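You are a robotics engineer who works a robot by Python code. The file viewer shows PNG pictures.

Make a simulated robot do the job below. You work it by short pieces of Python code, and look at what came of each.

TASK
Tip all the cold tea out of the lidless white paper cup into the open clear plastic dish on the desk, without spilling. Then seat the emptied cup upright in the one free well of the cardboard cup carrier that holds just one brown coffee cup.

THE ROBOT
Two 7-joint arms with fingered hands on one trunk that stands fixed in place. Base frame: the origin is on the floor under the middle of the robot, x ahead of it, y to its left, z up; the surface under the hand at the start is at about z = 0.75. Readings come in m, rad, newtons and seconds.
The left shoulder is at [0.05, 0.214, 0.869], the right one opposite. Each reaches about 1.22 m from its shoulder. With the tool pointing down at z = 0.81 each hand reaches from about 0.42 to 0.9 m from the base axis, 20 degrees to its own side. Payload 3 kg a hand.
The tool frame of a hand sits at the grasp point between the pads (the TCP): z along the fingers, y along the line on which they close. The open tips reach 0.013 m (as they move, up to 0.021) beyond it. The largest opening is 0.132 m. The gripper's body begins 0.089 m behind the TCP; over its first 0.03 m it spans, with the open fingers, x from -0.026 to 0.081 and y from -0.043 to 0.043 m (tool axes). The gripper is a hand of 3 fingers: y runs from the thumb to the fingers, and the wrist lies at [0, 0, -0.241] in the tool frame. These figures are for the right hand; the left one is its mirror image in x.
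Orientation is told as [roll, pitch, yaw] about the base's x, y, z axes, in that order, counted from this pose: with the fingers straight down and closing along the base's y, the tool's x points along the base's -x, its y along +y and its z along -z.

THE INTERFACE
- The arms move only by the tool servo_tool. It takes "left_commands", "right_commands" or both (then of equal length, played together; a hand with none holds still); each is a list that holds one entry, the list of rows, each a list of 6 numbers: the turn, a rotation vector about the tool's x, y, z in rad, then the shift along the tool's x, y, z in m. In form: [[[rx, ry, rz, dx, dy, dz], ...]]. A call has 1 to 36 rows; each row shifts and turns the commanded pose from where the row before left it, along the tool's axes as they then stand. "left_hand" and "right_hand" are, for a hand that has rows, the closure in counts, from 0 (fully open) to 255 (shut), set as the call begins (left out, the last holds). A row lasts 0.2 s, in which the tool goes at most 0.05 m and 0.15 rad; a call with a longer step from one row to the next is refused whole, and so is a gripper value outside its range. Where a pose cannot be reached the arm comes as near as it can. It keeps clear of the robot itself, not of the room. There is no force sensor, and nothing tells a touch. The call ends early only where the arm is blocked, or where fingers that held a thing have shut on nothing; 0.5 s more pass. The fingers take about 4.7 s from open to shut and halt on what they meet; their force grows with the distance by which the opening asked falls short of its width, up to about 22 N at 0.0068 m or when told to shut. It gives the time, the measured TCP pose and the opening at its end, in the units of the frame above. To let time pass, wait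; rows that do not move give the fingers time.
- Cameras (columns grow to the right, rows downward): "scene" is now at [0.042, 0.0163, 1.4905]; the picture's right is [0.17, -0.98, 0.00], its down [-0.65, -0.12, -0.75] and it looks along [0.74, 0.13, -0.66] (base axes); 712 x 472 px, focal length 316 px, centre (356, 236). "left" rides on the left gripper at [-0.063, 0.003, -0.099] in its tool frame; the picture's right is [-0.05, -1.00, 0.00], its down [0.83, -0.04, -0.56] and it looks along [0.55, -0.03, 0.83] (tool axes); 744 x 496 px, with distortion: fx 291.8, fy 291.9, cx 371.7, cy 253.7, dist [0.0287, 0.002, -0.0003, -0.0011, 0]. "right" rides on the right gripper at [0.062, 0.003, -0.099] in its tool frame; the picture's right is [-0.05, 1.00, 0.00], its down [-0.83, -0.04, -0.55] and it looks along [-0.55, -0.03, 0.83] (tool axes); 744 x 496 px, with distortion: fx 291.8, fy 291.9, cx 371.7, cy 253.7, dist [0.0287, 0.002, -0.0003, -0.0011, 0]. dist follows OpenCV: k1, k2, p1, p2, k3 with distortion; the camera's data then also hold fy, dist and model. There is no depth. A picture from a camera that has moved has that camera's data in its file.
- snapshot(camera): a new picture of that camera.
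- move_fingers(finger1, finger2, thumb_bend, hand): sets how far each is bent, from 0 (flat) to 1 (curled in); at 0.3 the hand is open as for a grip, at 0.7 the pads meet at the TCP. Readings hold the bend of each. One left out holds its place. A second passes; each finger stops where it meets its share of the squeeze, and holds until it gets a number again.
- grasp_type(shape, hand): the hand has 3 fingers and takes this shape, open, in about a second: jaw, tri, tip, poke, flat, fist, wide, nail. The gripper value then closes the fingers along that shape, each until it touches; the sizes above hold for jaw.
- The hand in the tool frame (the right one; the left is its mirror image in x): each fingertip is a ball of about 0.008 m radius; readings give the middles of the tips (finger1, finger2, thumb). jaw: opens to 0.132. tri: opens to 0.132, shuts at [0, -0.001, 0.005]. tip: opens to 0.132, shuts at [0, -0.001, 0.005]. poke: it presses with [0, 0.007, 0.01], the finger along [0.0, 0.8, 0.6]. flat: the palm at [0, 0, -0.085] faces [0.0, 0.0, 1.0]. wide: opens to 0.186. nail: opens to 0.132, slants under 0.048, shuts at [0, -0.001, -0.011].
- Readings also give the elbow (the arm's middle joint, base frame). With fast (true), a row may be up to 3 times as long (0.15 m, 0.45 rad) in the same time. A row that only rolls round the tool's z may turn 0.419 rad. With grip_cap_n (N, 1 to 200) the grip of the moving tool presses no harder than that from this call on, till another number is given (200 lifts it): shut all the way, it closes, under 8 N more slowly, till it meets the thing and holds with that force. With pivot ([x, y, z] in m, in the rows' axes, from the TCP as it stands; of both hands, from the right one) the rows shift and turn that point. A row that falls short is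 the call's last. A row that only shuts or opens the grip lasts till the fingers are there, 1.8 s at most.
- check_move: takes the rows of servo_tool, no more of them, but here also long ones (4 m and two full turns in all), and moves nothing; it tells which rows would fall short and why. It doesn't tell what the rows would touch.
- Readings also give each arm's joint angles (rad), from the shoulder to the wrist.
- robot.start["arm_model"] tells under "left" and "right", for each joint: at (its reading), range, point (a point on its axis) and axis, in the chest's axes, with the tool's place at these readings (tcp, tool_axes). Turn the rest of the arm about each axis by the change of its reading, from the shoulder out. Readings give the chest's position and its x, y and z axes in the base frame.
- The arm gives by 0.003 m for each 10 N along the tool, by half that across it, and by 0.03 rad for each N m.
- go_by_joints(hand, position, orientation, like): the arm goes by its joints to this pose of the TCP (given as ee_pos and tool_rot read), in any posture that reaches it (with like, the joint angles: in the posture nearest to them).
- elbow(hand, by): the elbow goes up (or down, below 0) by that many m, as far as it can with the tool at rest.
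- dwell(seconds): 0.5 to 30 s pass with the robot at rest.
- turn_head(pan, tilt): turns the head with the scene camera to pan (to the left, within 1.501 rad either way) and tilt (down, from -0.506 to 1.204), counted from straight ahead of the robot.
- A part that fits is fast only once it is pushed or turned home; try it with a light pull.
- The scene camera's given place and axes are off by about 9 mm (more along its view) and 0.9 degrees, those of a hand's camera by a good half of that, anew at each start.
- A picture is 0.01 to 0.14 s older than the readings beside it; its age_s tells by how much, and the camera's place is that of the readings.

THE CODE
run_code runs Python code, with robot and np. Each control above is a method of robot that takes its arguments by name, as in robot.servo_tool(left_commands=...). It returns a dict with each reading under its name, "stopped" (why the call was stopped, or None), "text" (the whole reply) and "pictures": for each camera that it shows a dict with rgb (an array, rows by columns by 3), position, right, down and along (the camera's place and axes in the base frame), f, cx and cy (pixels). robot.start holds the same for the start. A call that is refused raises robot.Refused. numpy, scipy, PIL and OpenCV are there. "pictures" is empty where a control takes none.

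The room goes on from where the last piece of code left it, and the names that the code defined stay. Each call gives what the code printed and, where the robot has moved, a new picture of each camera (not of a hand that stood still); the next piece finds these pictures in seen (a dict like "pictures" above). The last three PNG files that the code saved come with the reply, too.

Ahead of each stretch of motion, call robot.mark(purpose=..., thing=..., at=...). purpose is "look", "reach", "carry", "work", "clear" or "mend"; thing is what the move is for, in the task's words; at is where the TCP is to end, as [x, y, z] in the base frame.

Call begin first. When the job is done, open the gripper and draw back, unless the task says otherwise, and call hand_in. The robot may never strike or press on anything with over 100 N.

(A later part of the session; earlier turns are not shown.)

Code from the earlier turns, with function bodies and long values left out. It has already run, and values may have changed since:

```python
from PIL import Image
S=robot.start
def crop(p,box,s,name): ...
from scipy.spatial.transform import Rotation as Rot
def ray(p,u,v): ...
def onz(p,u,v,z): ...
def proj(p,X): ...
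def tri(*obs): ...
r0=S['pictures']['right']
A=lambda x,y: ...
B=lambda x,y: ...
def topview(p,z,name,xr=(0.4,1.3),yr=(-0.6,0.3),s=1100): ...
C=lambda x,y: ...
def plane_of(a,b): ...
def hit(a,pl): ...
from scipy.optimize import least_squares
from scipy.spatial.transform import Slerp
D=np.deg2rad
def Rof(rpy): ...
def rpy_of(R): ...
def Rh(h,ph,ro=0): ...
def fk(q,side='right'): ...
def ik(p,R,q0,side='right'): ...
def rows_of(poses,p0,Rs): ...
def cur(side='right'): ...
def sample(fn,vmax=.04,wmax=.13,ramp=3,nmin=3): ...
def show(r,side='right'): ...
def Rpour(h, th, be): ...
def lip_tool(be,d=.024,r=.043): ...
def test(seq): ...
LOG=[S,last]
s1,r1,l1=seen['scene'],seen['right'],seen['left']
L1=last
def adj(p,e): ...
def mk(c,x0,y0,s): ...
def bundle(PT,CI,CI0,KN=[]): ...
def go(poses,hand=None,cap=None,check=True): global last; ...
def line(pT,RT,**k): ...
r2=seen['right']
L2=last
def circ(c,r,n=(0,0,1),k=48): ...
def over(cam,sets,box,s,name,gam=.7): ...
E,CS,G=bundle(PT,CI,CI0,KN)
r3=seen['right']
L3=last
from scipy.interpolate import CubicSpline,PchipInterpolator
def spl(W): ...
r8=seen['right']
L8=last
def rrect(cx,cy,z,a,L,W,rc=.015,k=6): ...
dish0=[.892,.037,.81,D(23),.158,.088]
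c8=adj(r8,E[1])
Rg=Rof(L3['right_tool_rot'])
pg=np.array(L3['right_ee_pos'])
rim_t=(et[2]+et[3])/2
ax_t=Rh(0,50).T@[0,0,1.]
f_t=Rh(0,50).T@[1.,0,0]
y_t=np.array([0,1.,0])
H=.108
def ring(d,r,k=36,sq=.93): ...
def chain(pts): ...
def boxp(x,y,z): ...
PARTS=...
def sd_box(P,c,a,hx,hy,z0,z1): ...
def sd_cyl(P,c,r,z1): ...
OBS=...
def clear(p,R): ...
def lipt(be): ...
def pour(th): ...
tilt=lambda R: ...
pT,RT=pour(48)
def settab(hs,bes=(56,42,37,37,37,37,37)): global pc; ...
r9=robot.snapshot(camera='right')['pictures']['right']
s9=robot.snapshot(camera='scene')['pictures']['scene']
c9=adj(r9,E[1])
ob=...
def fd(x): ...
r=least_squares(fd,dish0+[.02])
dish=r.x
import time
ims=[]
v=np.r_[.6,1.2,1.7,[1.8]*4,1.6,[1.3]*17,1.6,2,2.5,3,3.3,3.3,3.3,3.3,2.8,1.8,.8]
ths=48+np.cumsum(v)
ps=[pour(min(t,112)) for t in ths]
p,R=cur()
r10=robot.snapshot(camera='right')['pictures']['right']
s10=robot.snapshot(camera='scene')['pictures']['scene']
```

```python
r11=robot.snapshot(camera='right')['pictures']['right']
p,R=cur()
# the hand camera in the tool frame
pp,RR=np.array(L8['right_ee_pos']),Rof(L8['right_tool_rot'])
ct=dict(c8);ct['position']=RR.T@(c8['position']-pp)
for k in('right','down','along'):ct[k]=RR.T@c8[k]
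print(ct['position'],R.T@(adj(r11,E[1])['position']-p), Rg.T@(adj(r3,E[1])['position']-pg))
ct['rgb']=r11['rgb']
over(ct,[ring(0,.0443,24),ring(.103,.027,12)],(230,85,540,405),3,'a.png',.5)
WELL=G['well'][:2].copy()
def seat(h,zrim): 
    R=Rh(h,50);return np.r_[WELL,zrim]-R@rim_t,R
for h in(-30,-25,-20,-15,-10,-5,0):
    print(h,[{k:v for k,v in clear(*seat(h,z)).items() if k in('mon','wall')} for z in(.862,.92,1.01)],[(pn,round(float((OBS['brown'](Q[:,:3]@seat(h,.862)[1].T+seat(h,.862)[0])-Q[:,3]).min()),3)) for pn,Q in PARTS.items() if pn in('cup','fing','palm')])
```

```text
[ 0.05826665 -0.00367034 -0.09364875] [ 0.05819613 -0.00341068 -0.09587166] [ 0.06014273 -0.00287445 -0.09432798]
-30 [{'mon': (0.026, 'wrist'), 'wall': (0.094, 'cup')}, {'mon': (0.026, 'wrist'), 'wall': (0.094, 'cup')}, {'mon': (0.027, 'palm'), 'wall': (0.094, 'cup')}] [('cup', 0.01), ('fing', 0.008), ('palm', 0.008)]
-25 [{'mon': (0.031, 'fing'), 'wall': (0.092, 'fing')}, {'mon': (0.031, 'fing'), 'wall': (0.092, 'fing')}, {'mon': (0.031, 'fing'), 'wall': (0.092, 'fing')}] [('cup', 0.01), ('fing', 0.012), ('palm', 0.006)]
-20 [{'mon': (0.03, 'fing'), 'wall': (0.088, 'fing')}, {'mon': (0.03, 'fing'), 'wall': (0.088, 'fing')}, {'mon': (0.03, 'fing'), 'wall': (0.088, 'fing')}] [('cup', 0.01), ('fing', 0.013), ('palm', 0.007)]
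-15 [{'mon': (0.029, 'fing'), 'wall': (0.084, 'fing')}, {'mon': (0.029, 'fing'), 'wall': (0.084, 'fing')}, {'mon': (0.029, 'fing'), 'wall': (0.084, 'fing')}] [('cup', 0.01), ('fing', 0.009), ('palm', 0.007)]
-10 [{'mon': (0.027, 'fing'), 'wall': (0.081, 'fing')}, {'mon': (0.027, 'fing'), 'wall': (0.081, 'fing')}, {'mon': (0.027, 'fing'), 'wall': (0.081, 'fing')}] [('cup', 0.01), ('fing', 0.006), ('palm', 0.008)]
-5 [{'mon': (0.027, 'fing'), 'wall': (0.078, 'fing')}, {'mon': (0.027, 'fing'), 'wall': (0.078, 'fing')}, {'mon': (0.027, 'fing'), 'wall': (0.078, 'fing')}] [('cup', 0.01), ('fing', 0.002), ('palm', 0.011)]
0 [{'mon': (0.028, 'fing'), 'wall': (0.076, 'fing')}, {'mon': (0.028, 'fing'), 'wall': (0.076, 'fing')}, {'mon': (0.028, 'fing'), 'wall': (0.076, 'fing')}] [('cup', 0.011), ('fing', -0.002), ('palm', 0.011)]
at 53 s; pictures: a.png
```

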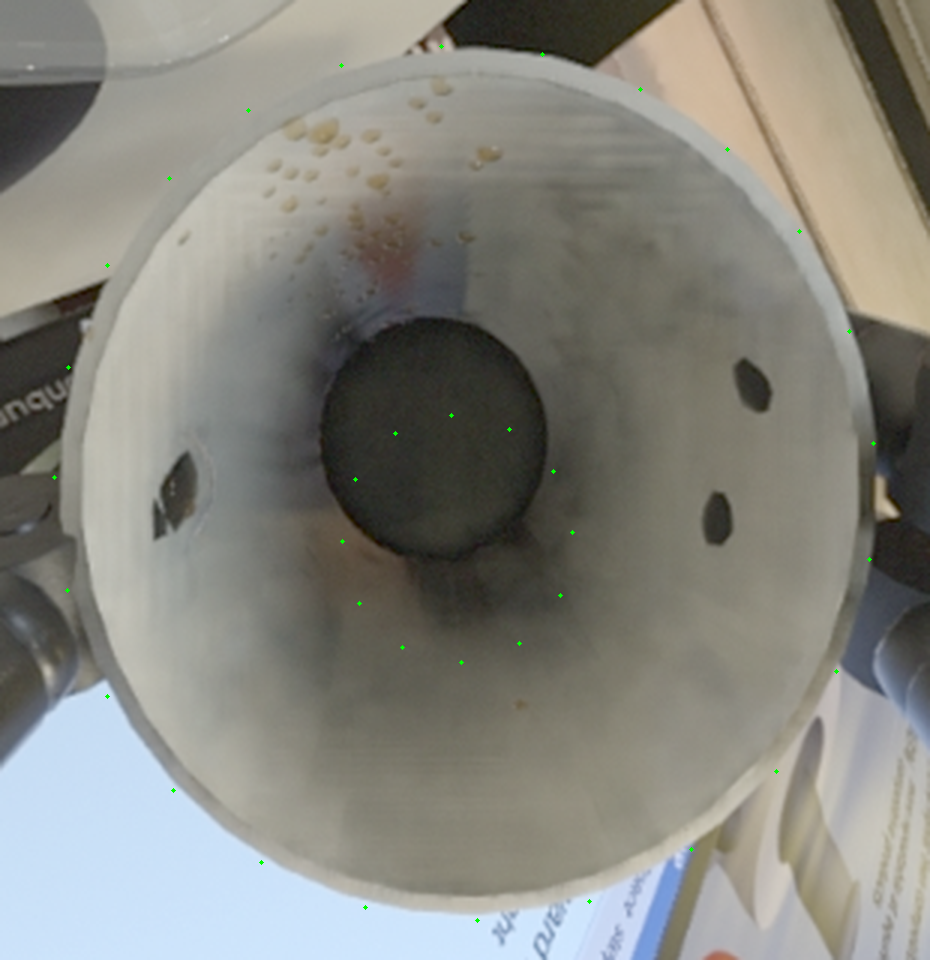

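```python
tp=[];tM=[]
for L_,r_ in((S,r0),(L1,r1),(L2,r2),(L3,r3),(L8,r8)):
    pp,RR=np.array(L_['right_ee_pos']),Rof(L_['right_tool_rot']);c=adj(r_,E[1]);tp.append(RR.T@(c['position']-pp));tM.append(RR.T@np.array([c['right'],c['down'],c['along']]).T)
ct['position']=np.mean(tp,0);ct['right'],ct['down'],ct['along']=Rot.from_matrix(tM).mean().as_matrix().T;print(np.round(tp,4))
F0=Rh(0,50).T  # cup axes (far, left, up) in the tool frame as gripped
def fitcup(rimpx,botpx,rr=.0445,dep=.102):
    def f(x):
        F=F0@Rot.from_rotvec([x[3],x[4],0]).as_matrix();res=[]
        for px,d,r in((rimpx,0,rr),(botpx,dep,x[6])):
            c=x[:3]-F[:,2]*d
            for u,v in px:
                o,w=ray(ct,u,v);q=F.T@(o+w*((c-o)@F[:,2])/(w@F[:,2])-c);res.append(np.hypot(q[0],q[1]/x[5])-r)
        return np.array(res)
    r=least_squares(f,[.013,-.003,-.017,0,0,.93,.027],x_scale=[.01,.01,.01,.1,.1,.1,.01]);x=r.x
    print('rim',x[:3].round(4),'tilt',np.rad2deg(x[3:5]).round(1),'sq',x[5].round(3),'rb',x[6].round(4),'res',abs(r.fun).max().round(4))
    return x[:3],F0@Rot.from_rotvec([x[3],x[4],0]).as_matrix()
px=lambda *P:[(230+x/3-.5,85+y/3-.5) for x,y in P]
def setcup(c,F):
    global rim_t,f_t,y_t,ax_t,FC
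    rim_t=c;FC=F;f_t,y_t,ax_t=F[:,0],-F[:,1],F[:,2]
    P=np.vstack([ring(d,.045-.016*d/H) for d in np.linspace(0,H,19)]);PARTS['cup']=np.c_[P,np.zeros(len(P))]
setcup(*fitcup(px((61,480),(78,367),(115,268),(470,46),(640,88),(800,229),(875,443),(838,672),(690,846),(477,913),(265,853),(115,692)),px((320,437),(352,352),(435,316),(515,350),(548,437),(515,524),(437,560),(352,522))))
ct['rgb']=r11['rgb'];over(ct,[ring(0,.0445,24),ring(.102,.0265,12)],(230,85,540,405),3,'a.png',.5)
p,R=cur();print('cup tilt',tilt(R))
def Rup(h): return Rot.from_rotvec([0,0,D(h)]).as_matrix()@FC.T
def seat(h,zrim): 
    R=Rup(h);return np.r_[WELL,zrim]-R@rim_t,R
for h in(-25,-20,-15,-10,-5,0):
    print(h,[{k:v for k,v in clear(*seat(h,z)).items() if k in('mon',)} for z in(.862,.92,1.01)],[(pn,round(float((OBS['brown'](Q[:,:3]@seat(h,.862)[1].T+seat(h,.862)[0])-Q[:,3]).min()),3)) for pn,Q in PARTS.items() if pn in('cup','fing','palm')])
```

```text
[[ 0.0594 -0.0048 -0.095 ]
 [ 0.0588 -0.0039 -0.0935]
 [ 0.0593 -0.0022 -0.0926]
 [ 0.0601 -0.0029 -0.0943]
 [ 0.0583 -0.0037 -0.0936]]
rim [ 0.0082 -0.0008 -0.0194] tilt [  3.  -14.8] sq 0.936 rb 0.0266 res 0.0004
cup tilt 93.12625528106267
-25 [{'mon': (0.009, 'wrist')}, {'mon': (0.009, 'wrist')}, {'mon': (0.027, 'palm')}] [('cup', 0.01), ('fing', 0.029), ('palm', 0.03)]
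-20 [{'mon': (0.017, 'wrist')}, {'mon': (0.017, 'wrist')}, {'mon': (0.033, 'palm')}] [('cup', 0.01), ('fing', 0.028), ('palm', 0.029)]
-15 [{'mon': (0.025, 'wrist')}, {'mon': (0.025, 'wrist')}, {'mon': (0.033, 'fing')}] [('cup', 0.01), ('fing', 0.024), ('palm', 0.028)]
-10 [{'mon': (0.031, 'fing')}, {'mon': (0.031, 'fing')}, {'mon': (0.031, 'fing')}] [('cup', 0.01), ('fing', 0.02), ('palm', 0.028)]
-5 [{'mon': (0.029, 'fing')}, {'mon': (0.029, 'fing')}, {'mon': (0.029, 'fing')}] [('cup', 0.01), ('fing', 0.015), ('palm', 0.028)]
0 [{'mon': (0.027, 'fing')}, {'mon': (0.027, 'fing')}, {'mon': (0.027, 'fing')}] [('cup', 0.011), ('fing', 0.011), ('palm', 0.028)]
at 53 s; pictures: a.png
```

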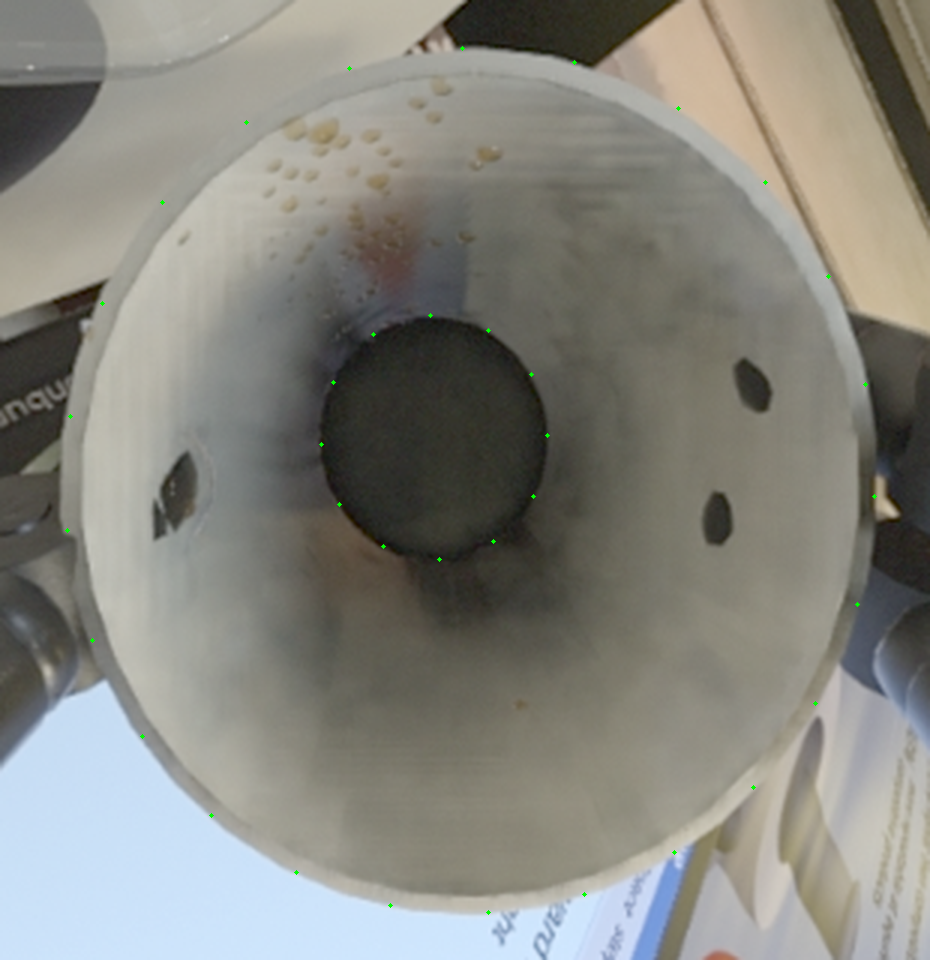

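```python
def hpr(R):
    h=np.rad2deg(np.arctan2(R[1,2],R[0,2]));ph=-np.rad2deg(np.arcsin(R[2,2]));M=Rh(h,ph).T@R
    return [h,ph,np.rad2deg(np.arctan2(M[1,0],M[0,0]))]
p,R=cur();print(hpr(R),hpr(Rup(0)))
K=np.array([[*p,*hpr(R)],[.905,.036,.925,9,44,-140],[.82,.015,.985,9,58,-75],[.70,-.09,1.01,*hpr(Rup(0))]])
cs=CubicSpline([0,.2,.58,1],K,bc_type='natural')
ps,_=sample(lambda s:(cs(s)[:3],Rh(*cs(s)[3:])),vmax=.035,wmax=.12,ramp=5)
for t,R_ in ps[::2]+[ps[-1]]:print(round(tilt(R_)),t.round(3),{k:v for k,v in clear(t,R_).items() if v[0]<.06})
print(len(ps),robot.check_move(right_commands=[rows_of(ps,p,R)])['text'])
ext=[([.68,-.2,1.01],Rup(-5)),([.75,-.3,1.01],Rup(-10)),seat(-10,.99),seat(-10,.86)]
print(robot.check_move(right_commands=[rows_of(ps+ext,p,R)])['text'])
```

```text
[np.float64(8.200801652690384), np.float64(17.53444808287349), np.float64(-150.16311028257076)] [np.float64(-5.940579985239174), np.float64(64.64641960306855), np.float64(-6.99758464425919)]
93 [0.908 0.036 0.887] {'dish': (0.028, 'cam'), 'mon': (0.049, 'cup')}
87 [0.909 0.036 0.895] {'dish': (0.04, 'cup'), 'mon': (0.048, 'cup')}
75 [0.909 0.036 0.911] {'dish': (0.049, 'cup'), 'mon': (0.048, 'cup')}
62 [0.902 0.036 0.93 ] {'dish': (0.052, 'cup'), 'mon': (0.051, 'cup')}
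54 [0.888 0.035 0.946] {'dish': (0.059, 'cup'), 'mon': (0.057, 'cup')}
47 [0.872 0.032 0.959] {}
41 [0.854 0.028 0.97 ] {}
36 [0.835 0.022 0.979] {}
31 [0.816 0.013 0.986] {}
25 [0.797 0.001 0.993] {}
20 [ 0.777 -0.014  0.998] {}
14 [ 0.758 -0.031  1.002] {}
9 [ 0.738 -0.051  1.005] {}
4 [ 0.718 -0.071  1.008] {}
1 [ 0.704 -0.086  1.01 ] {}
0 [ 0.7  -0.09  1.01] {}
0 [ 0.7  -0.09  1.01] {}
31 every row is in reach
right fingertips at the last pose, as now bent (base frame): [[0.711, -0.13, 1.013], [0.689, -0.13, 1.003], [0.699, -0.045, 1.004]]
every row is in reach
right fingertips at the last pose, as now bent (base frame): [[0.853, -0.341, 0.842], [0.832, -0.337, 0.832], [0.857, -0.255, 0.834]]
at 53 s; pictures: scene
```

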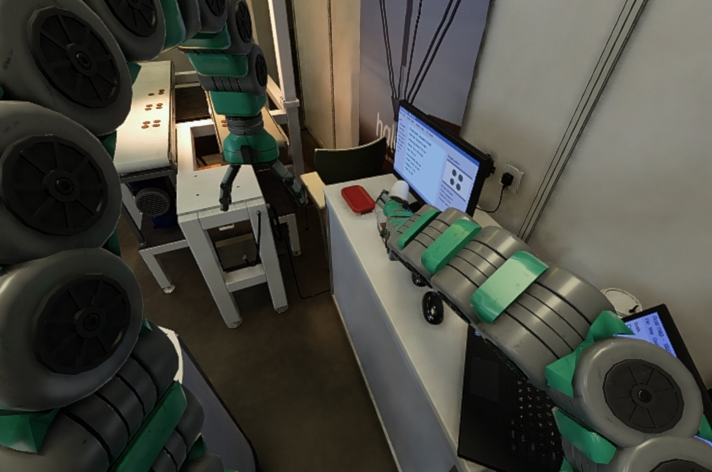

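```python
robot.mark(purpose='carry',thing='emptied white paper cup to the free well of the cup carrier',at=[float(x) for x in seat(-8,.862)[0]])
go(ps,check=False)
p,R=cur()
r12=robot.snapshot(camera='right')['pictures']['right'];s12=robot.snapshot(camera='scene')['pictures']['scene']
ct['rgb']=r12['rgb'];over(ct,[ring(0,.0445,24),ring(.102,.0265,12)],(230,85,540,405),3,'a.png',.6)
over(adj(s12,E[0]),[rrect(*dish0)],(330,170,470,290),7,'b.png',.8)
```

```text
t 63.5 stopped None
ee_pos [0.6952, -0.091, 1.0016]
tool_rot [0.067, 0.476, -3.099]
finger_gap 0.0671
bend [0.51, 0.51, 0.49]
fingertips [[0.0121, 0.0399, 0.0049], [-0.0115, 0.0389, 0.005], [-0.0004, -0.0441, 0.0041]]
joint angles [0.04, 0.115, -0.318, 0.394, 0.595, 0.248, 1.525]
elbow [0.3391, -0.0635, 1.3637]
err [-0.0048 -0.001  -0.0084] [-0.4  -2.14  0.41]
at 64 s; pictures: scene, right, a.png, b.png
```

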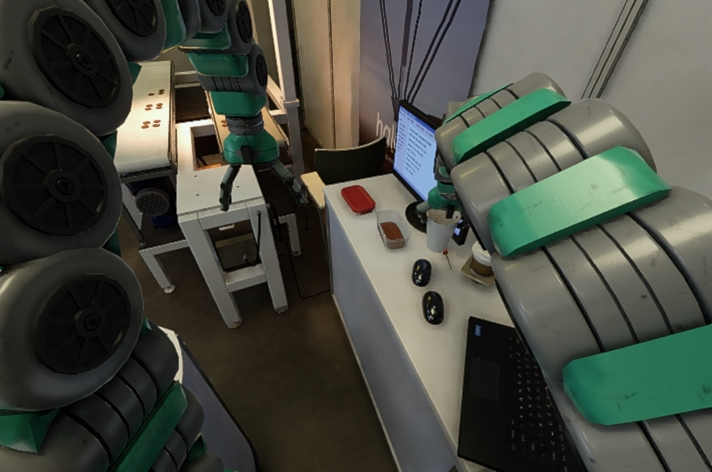

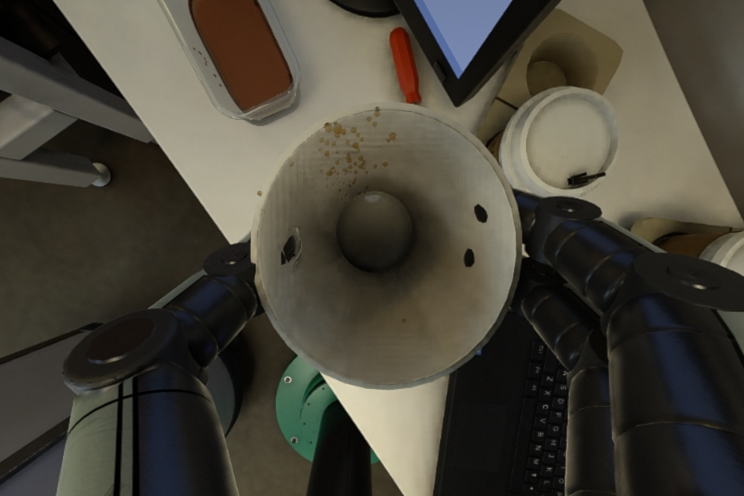

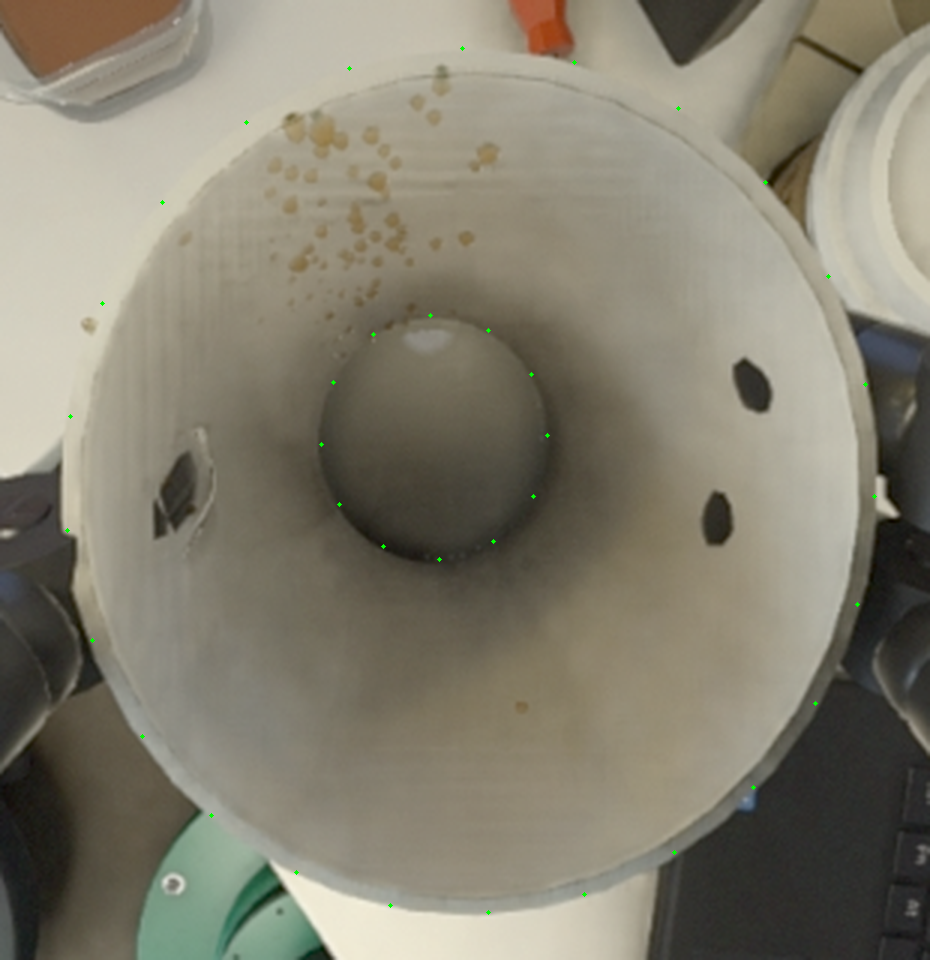

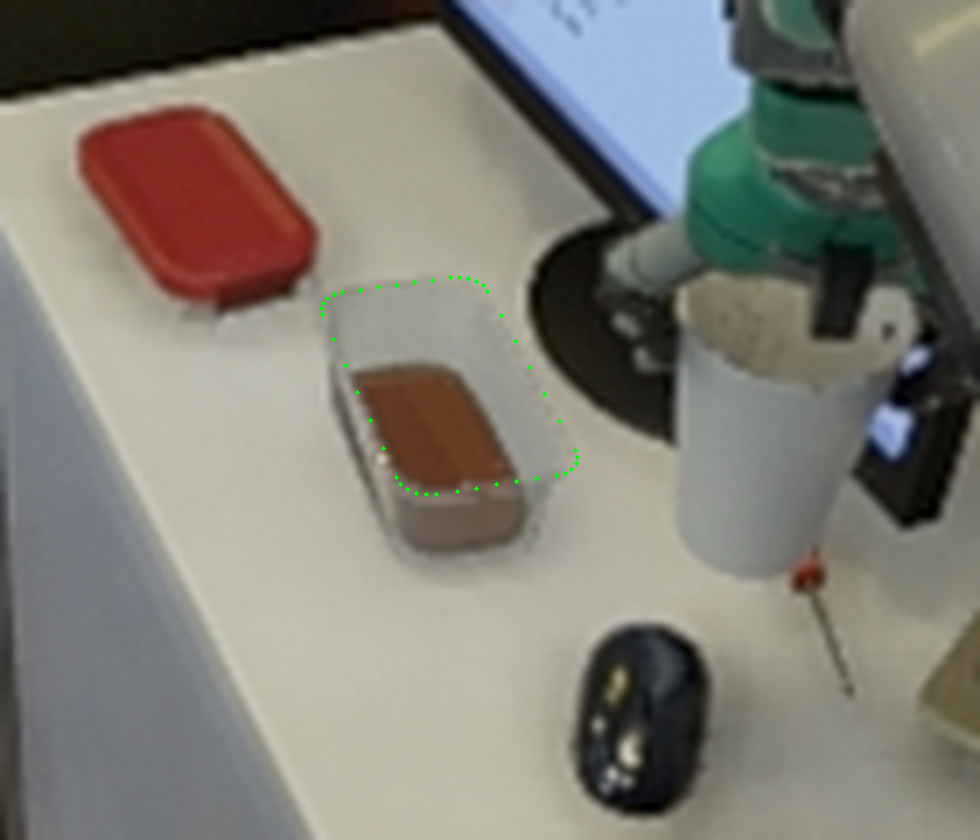

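```python
p,R=cur();HS=-9
pT,RT=seat(HS,.91);sl=Slerp([0,1],Rot.from_matrix([R,RT]))
cs=spl([p,[.683,-.19,1.012],[.745,-.292,1.015],[.825,-.308,1.0],[pT[0]-.001,pT[1]-.002,.95],pT])
ps,_=sample(lambda s:(cs(s),sl(min(1,s/.75)).as_matrix()),vmax=.026,ramp=5)
cl=[clear(*a) for a in ps]
print(len(ps),{k:min(c[k] for c in cl) for k in OBS})
assert min(c['mon'][0] for c in cl)>.025 and min(c['brown'][0] for c in cl)>.012
go(ps)
p,R=cur();print('tilt',tilt(R),'base',p+R@(rim_t-H*ax_t),'rim',p+R@rim_t,WELL)
r13=robot.snapshot(camera='right')['pictures']['right'];s13=robot.snapshot(camera='scene')['pictures']['scene']
over(adj(r13,E[1]),[ring(0,.0445,24)@R.T+p,ring(.102,.0265,12)@R.T+p,circ(G['lid'][:3],G['lid'][3],k=24),np.array([G[n] for n in('c3','c4','crease','crease2','c2','mb')])],(0,0,744,496),1.7,'a.png',.7)
over(adj(s13,E[0]),[],(430,170,570,300),7,'b.png',.8)
```

```text
21 {'dish': (0.159, 'cup'), 'red': (0.334, 'cup'), 'mon': (0.03, 'fing'), 'desk': (0.052, 'cup'), 'mice': (0.124, 'cup'), 'brown': (0.015, 'cup'), 'wall': (0.078, 'fing')}
t 68.0 stopped None
ee_pos [0.8488, -0.2975, 0.886]
tool_rot [0.059, 0.444, 3.015]
finger_gap 0.0671
bend [0.51, 0.51, 0.49]
fingertips [[0.0121, 0.0399, 0.0049], [-0.0115, 0.0389, 0.005], [-0.0004, -0.0441, 0.0041]]
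joint angles [0.469, 0.295, -0.305, 0.232, 0.295, 0.272, 1.662]
elbow [0.5026, -0.2408, 1.247]
err [-0.0005  0.0014 -0.003 ] [-0.1  -0.28 -0.08]
tilt 0.2960193559292168 base [ 0.84871027 -0.29564173  0.79896949] rim [ 0.84818865 -0.29544358  0.90696805] [ 0.84874733 -0.29692467]
at 68 s; pictures: scene, right, a.png, b.png
```

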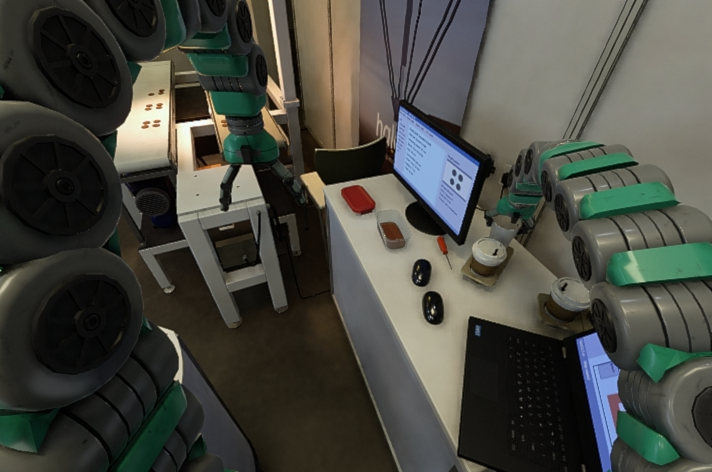

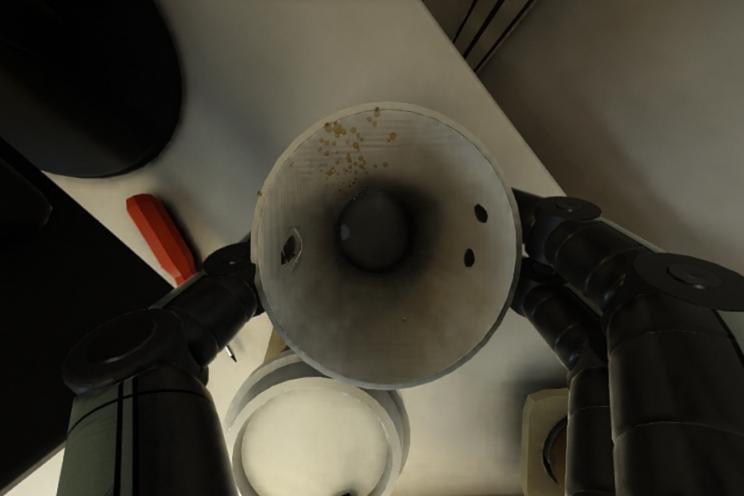

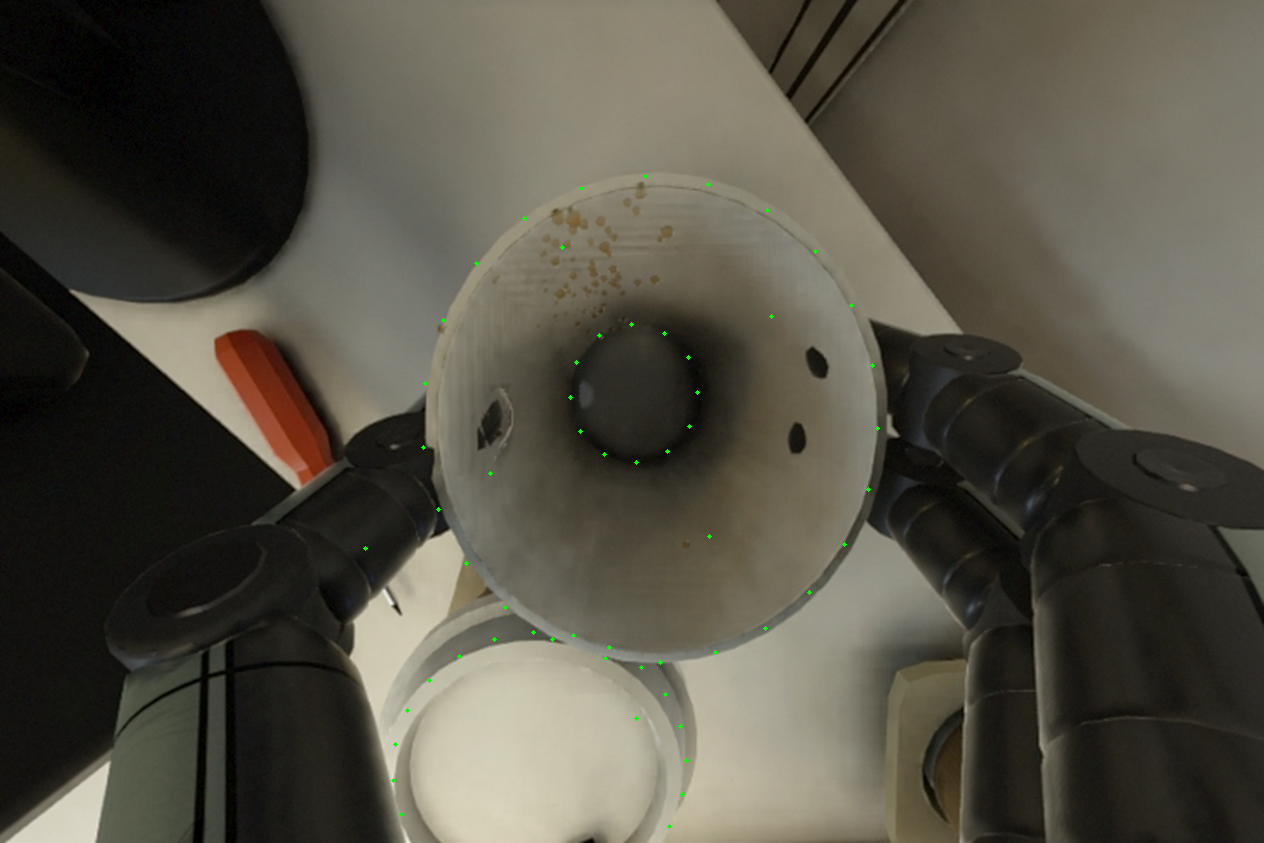

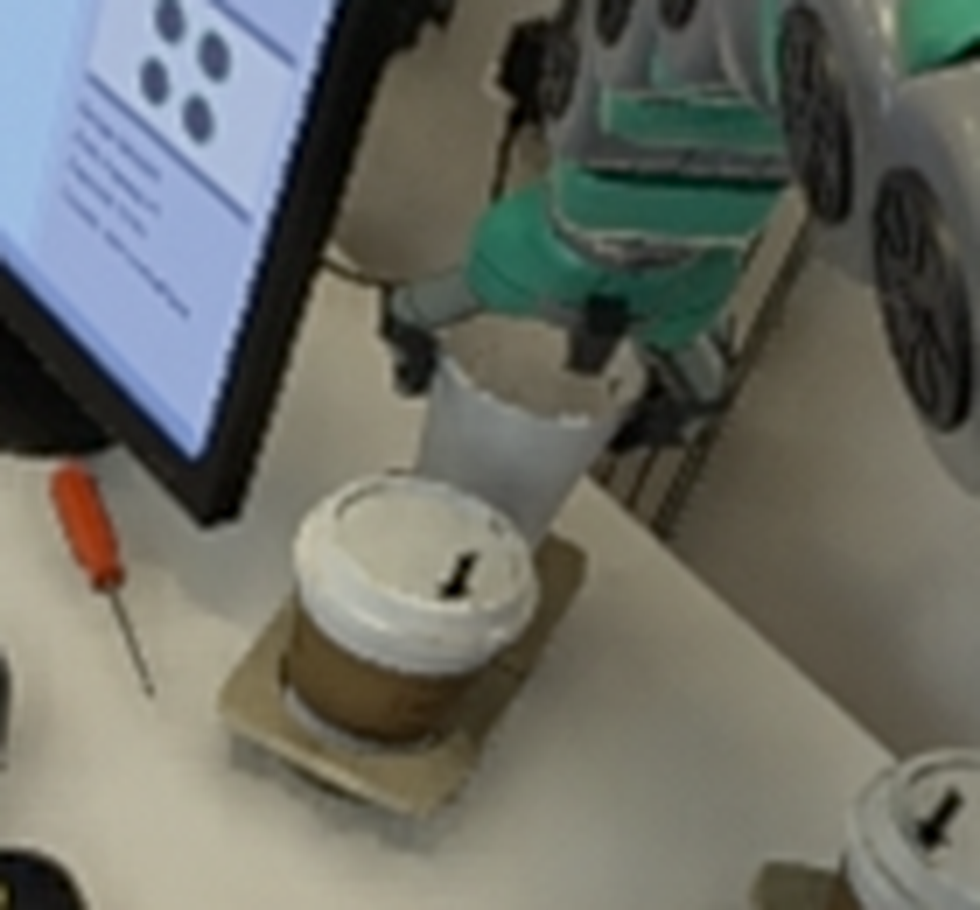

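```python
go(line(*seat(HS,.8615),vmax=.009,ramp=3))
p,R=cur();print('tilt',tilt(R),'base',p+R@(rim_t-H*ax_t),'rim',p+R@rim_t,WELL)
r14=robot.snapshot(camera='right')['pictures']['right'];s14=robot.snapshot(camera='scene')['pictures']['scene']
ct['rgb']=r14['rgb'];over(ct,[ring(0,.0445,24),ring(.102,.0265,12)],(230,85,540,405),3,'a.png',.6)
over(adj(s14,E[0]),[],(430,170,570,300),7,'b.png',.8)
```

```text
t 69.9 stopped None
ee_pos [0.8479, -0.3004, 0.8422]
tool_rot [0.047, 0.438, 3.01]
finger_gap 0.0671
bend [0.51, 0.51, 0.49]
fingertips [[0.0121, 0.0399, 0.0049], [-0.0115, 0.0389, 0.005], [-0.0004, -0.0441, 0.0041]]
joint angles [0.464, 0.312, -0.305, 0.246, 0.291, 0.241, 1.66]
elbow [0.5131, -0.2452, 1.2232]
err [-0.0014 -0.0015  0.0017] [ 0.56 -0.02 -0.07]
tilt 0.5559725542888767 base [ 0.84741379 -0.2975381   0.75519802] rim [ 0.84738394 -0.29858564  0.86319294] [ 0.84874733 -0.29692467]
at 70 s; pictures: scene, right, a.png, b.png
```

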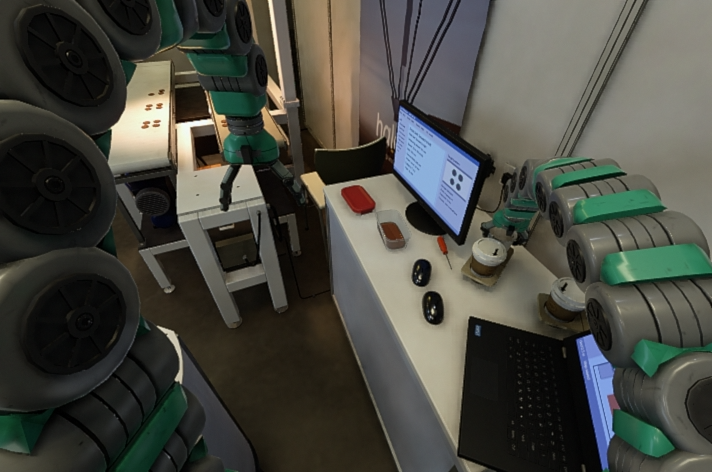

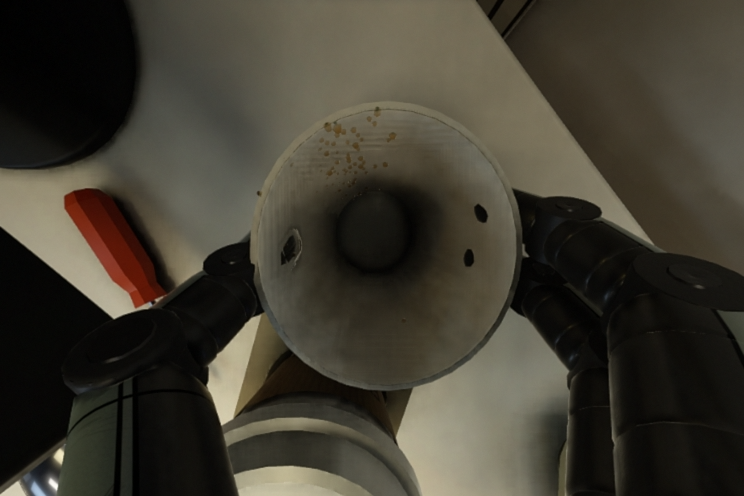

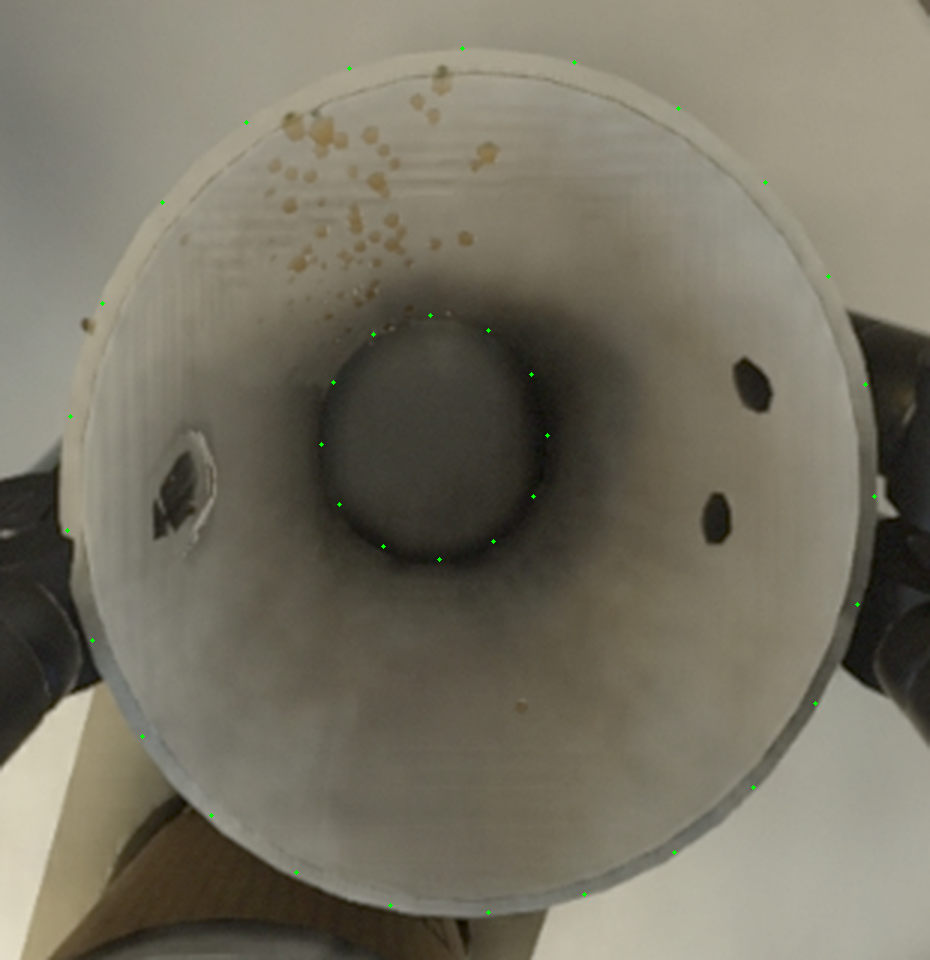

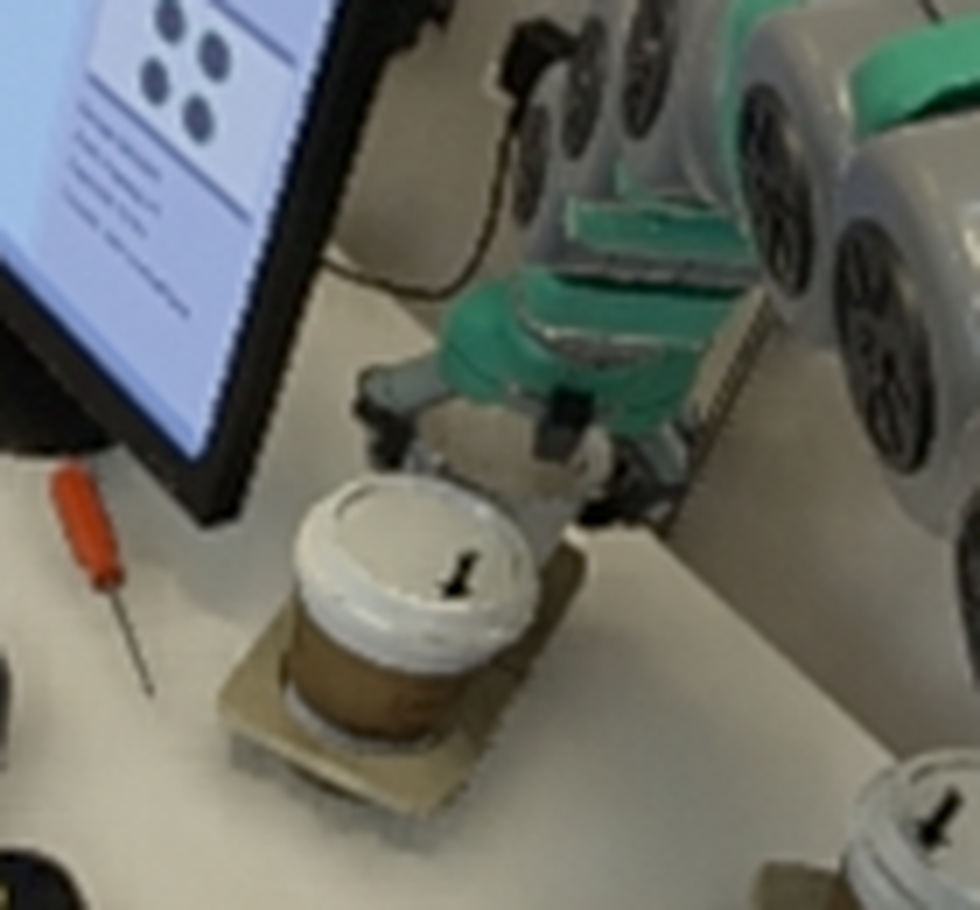

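```python
p,R=cur()
go([(p+[.0005,.0008,-.002],R)],check=False)
r15=robot.snapshot(camera='right')['pictures']['right']
ct['rgb']=r15['rgb'];over(ct,[ring(0,.0445,24),ring(.102,.0265,12)],(230,85,540,405),3,'a.png',.6)
robot.mark(purpose='clear',thing='emptied white paper cup',at=[.70,-.33,1.06])
last=robot.servo_tool(right_commands=[[[0,0,0,0,0,0]]],right_hand=50);LOG.append(last);show(last)
```

```text
t 70.4 stopped None
ee_pos [0.8486, -0.2992, 0.841]
tool_rot [0.051, 0.441, 3.011]
finger_gap 0.067
bend [0.5, 0.51, 0.49]
fingertips [[0.0121, 0.0399, 0.0049], [-0.0121, 0.0398, 0.0048], [-0.0004, -0.0441, 0.0041]]
joint angles [0.463, 0.312, -0.307, 0.246, 0.291, 0.239, 1.662]
elbow [0.5127, -0.2423, 1.2194]
err [0.0002 0.0004 0.0008] [-0.23 -0.14 -0.04]
t 72.0 stopped None
ee_pos [0.8478, -0.2992, 0.8387]
tool_rot [0.051, 0.439, 3.011]
finger_gap 0.1063
bend [0.38, 0.38, 0.38]
fingertips [[0.0121, 0.0612, 0.0064], [-0.0122, 0.0611, 0.0054], [0.0007, -0.063, 0.004]]
joint angles [0.463, 0.312, -0.307, 0.246, 0.29, 0.239, 1.663]
elbow [0.5152, -0.2445, 1.2206]
at 72 s; pictures: scene, right, a.png
```

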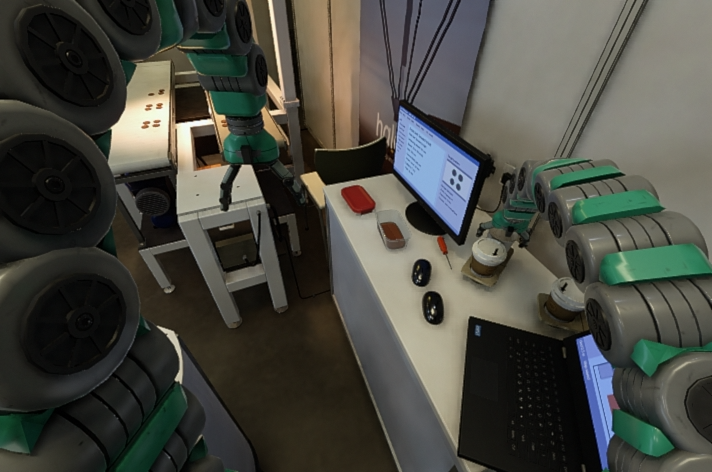

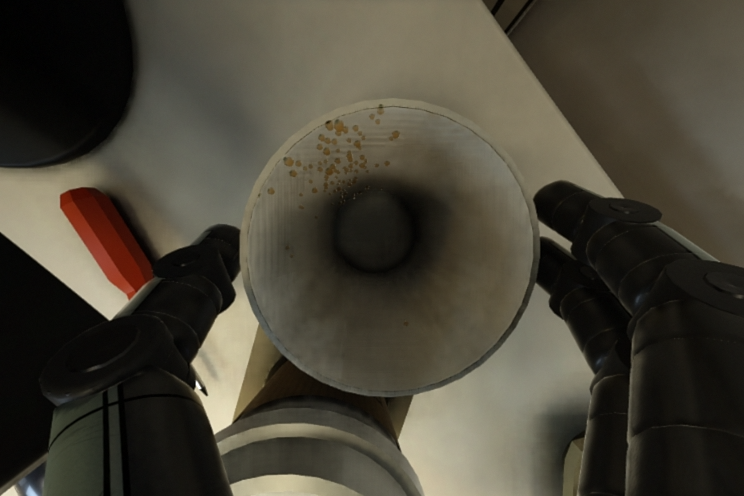

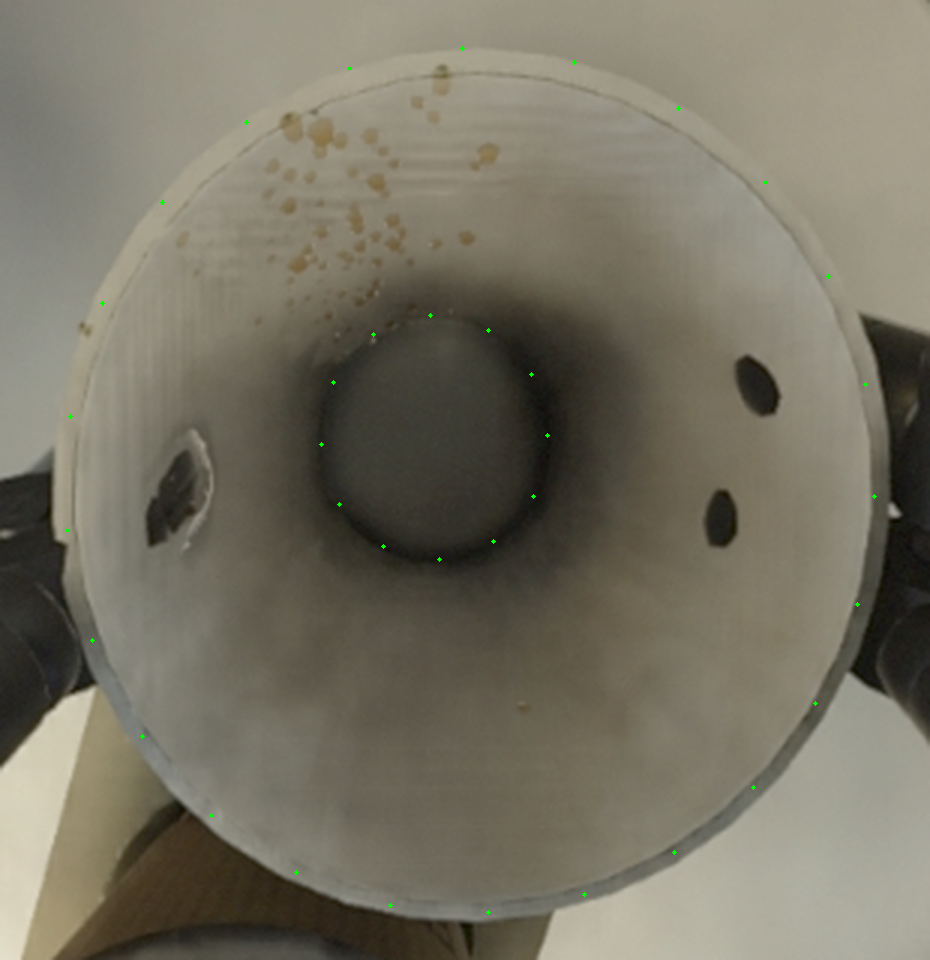

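```python
PARTS.pop('cup')
PARTS['fing']=np.vstack([chain([(0,-.063,.004,.009),(0,-.07,-.015,.012),(0,-.07,-.048,.014),(0,-.035,-.09,.014)])]+[chain([(x,.061,.005,.009),(x,.068,-.015,.012),(x,.068,-.048,.014),(x,.035,-.09,.014)]) for x in(-.012,.012)])
p,R=cur();sl=Slerp([0,1],Rot.from_matrix([R,Rh(-5,52)]))
cs=PchipInterpolator([0,.22,.58,1],np.array([p,p+[0,0,.065],[.80,-.335,.995],[.69,-.37,1.06]]))
ps,_=sample(lambda s:(cs(s),sl(np.clip((s-.3)/.7,0,1)).as_matrix()),vmax=.028,ramp=4)
cl=[clear(*a) for a in ps];print(len(ps),{k:min(c[k] for c in cl) for k in OBS})
assert min(c['mon'][0] for c in cl)>.015 and min(c['brown'][0] for c in cl)>.012
go(ps)
r16=robot.snapshot(camera='right')['pictures']['right'];s16=robot.snapshot(camera='scene')['pictures']['scene']
over(adj(r16,E[1]),[circ([*WELL,.863],.0447,k=16),circ(G['lid'][:3],G['lid'][3],k=16),np.array([G[n] for n in('c3','crease','c2','mb')])],(150,0,450,260),3.6,'a.png',.7)
Image.fromarray(np.hstack([s1['rgb'][90:360,320:600],s16['rgb'][90:360,320:600]])).resize((1680,810),Image.LANCZOS).save('b.png')
```

```text
15 {'dish': (0.185, 'fing'), 'red': (0.337, 'fing'), 'mon': (0.024, 'fing'), 'desk': (0.075, 'fing'), 'mice': (0.153, 'fing'), 'brown': (0.019, 'fing'), 'wall': (0.062, 'fing')}
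t 75.4 stopped None
ee_pos [0.6919, -0.3696, 1.0626]
tool_rot [0.001, 0.657, 3.054]
finger_gap 0.1064
bend [0.38, 0.38, 0.38]
fingertips [[0.0121, 0.0612, 0.0064], [-0.0122, 0.0611, 0.0054], [0.0007, -0.063, 0.004]]
joint angles [0.316, 0.087, -0.017, 0.442, 0.347, 0.164, 1.108]
elbow [0.312, -0.2911, 1.4111]
err [0.0019 0.0004 0.0026] [-0.01  0.36 -0.05]
at 75 s; pictures: scene, right, a.png, b.png
```

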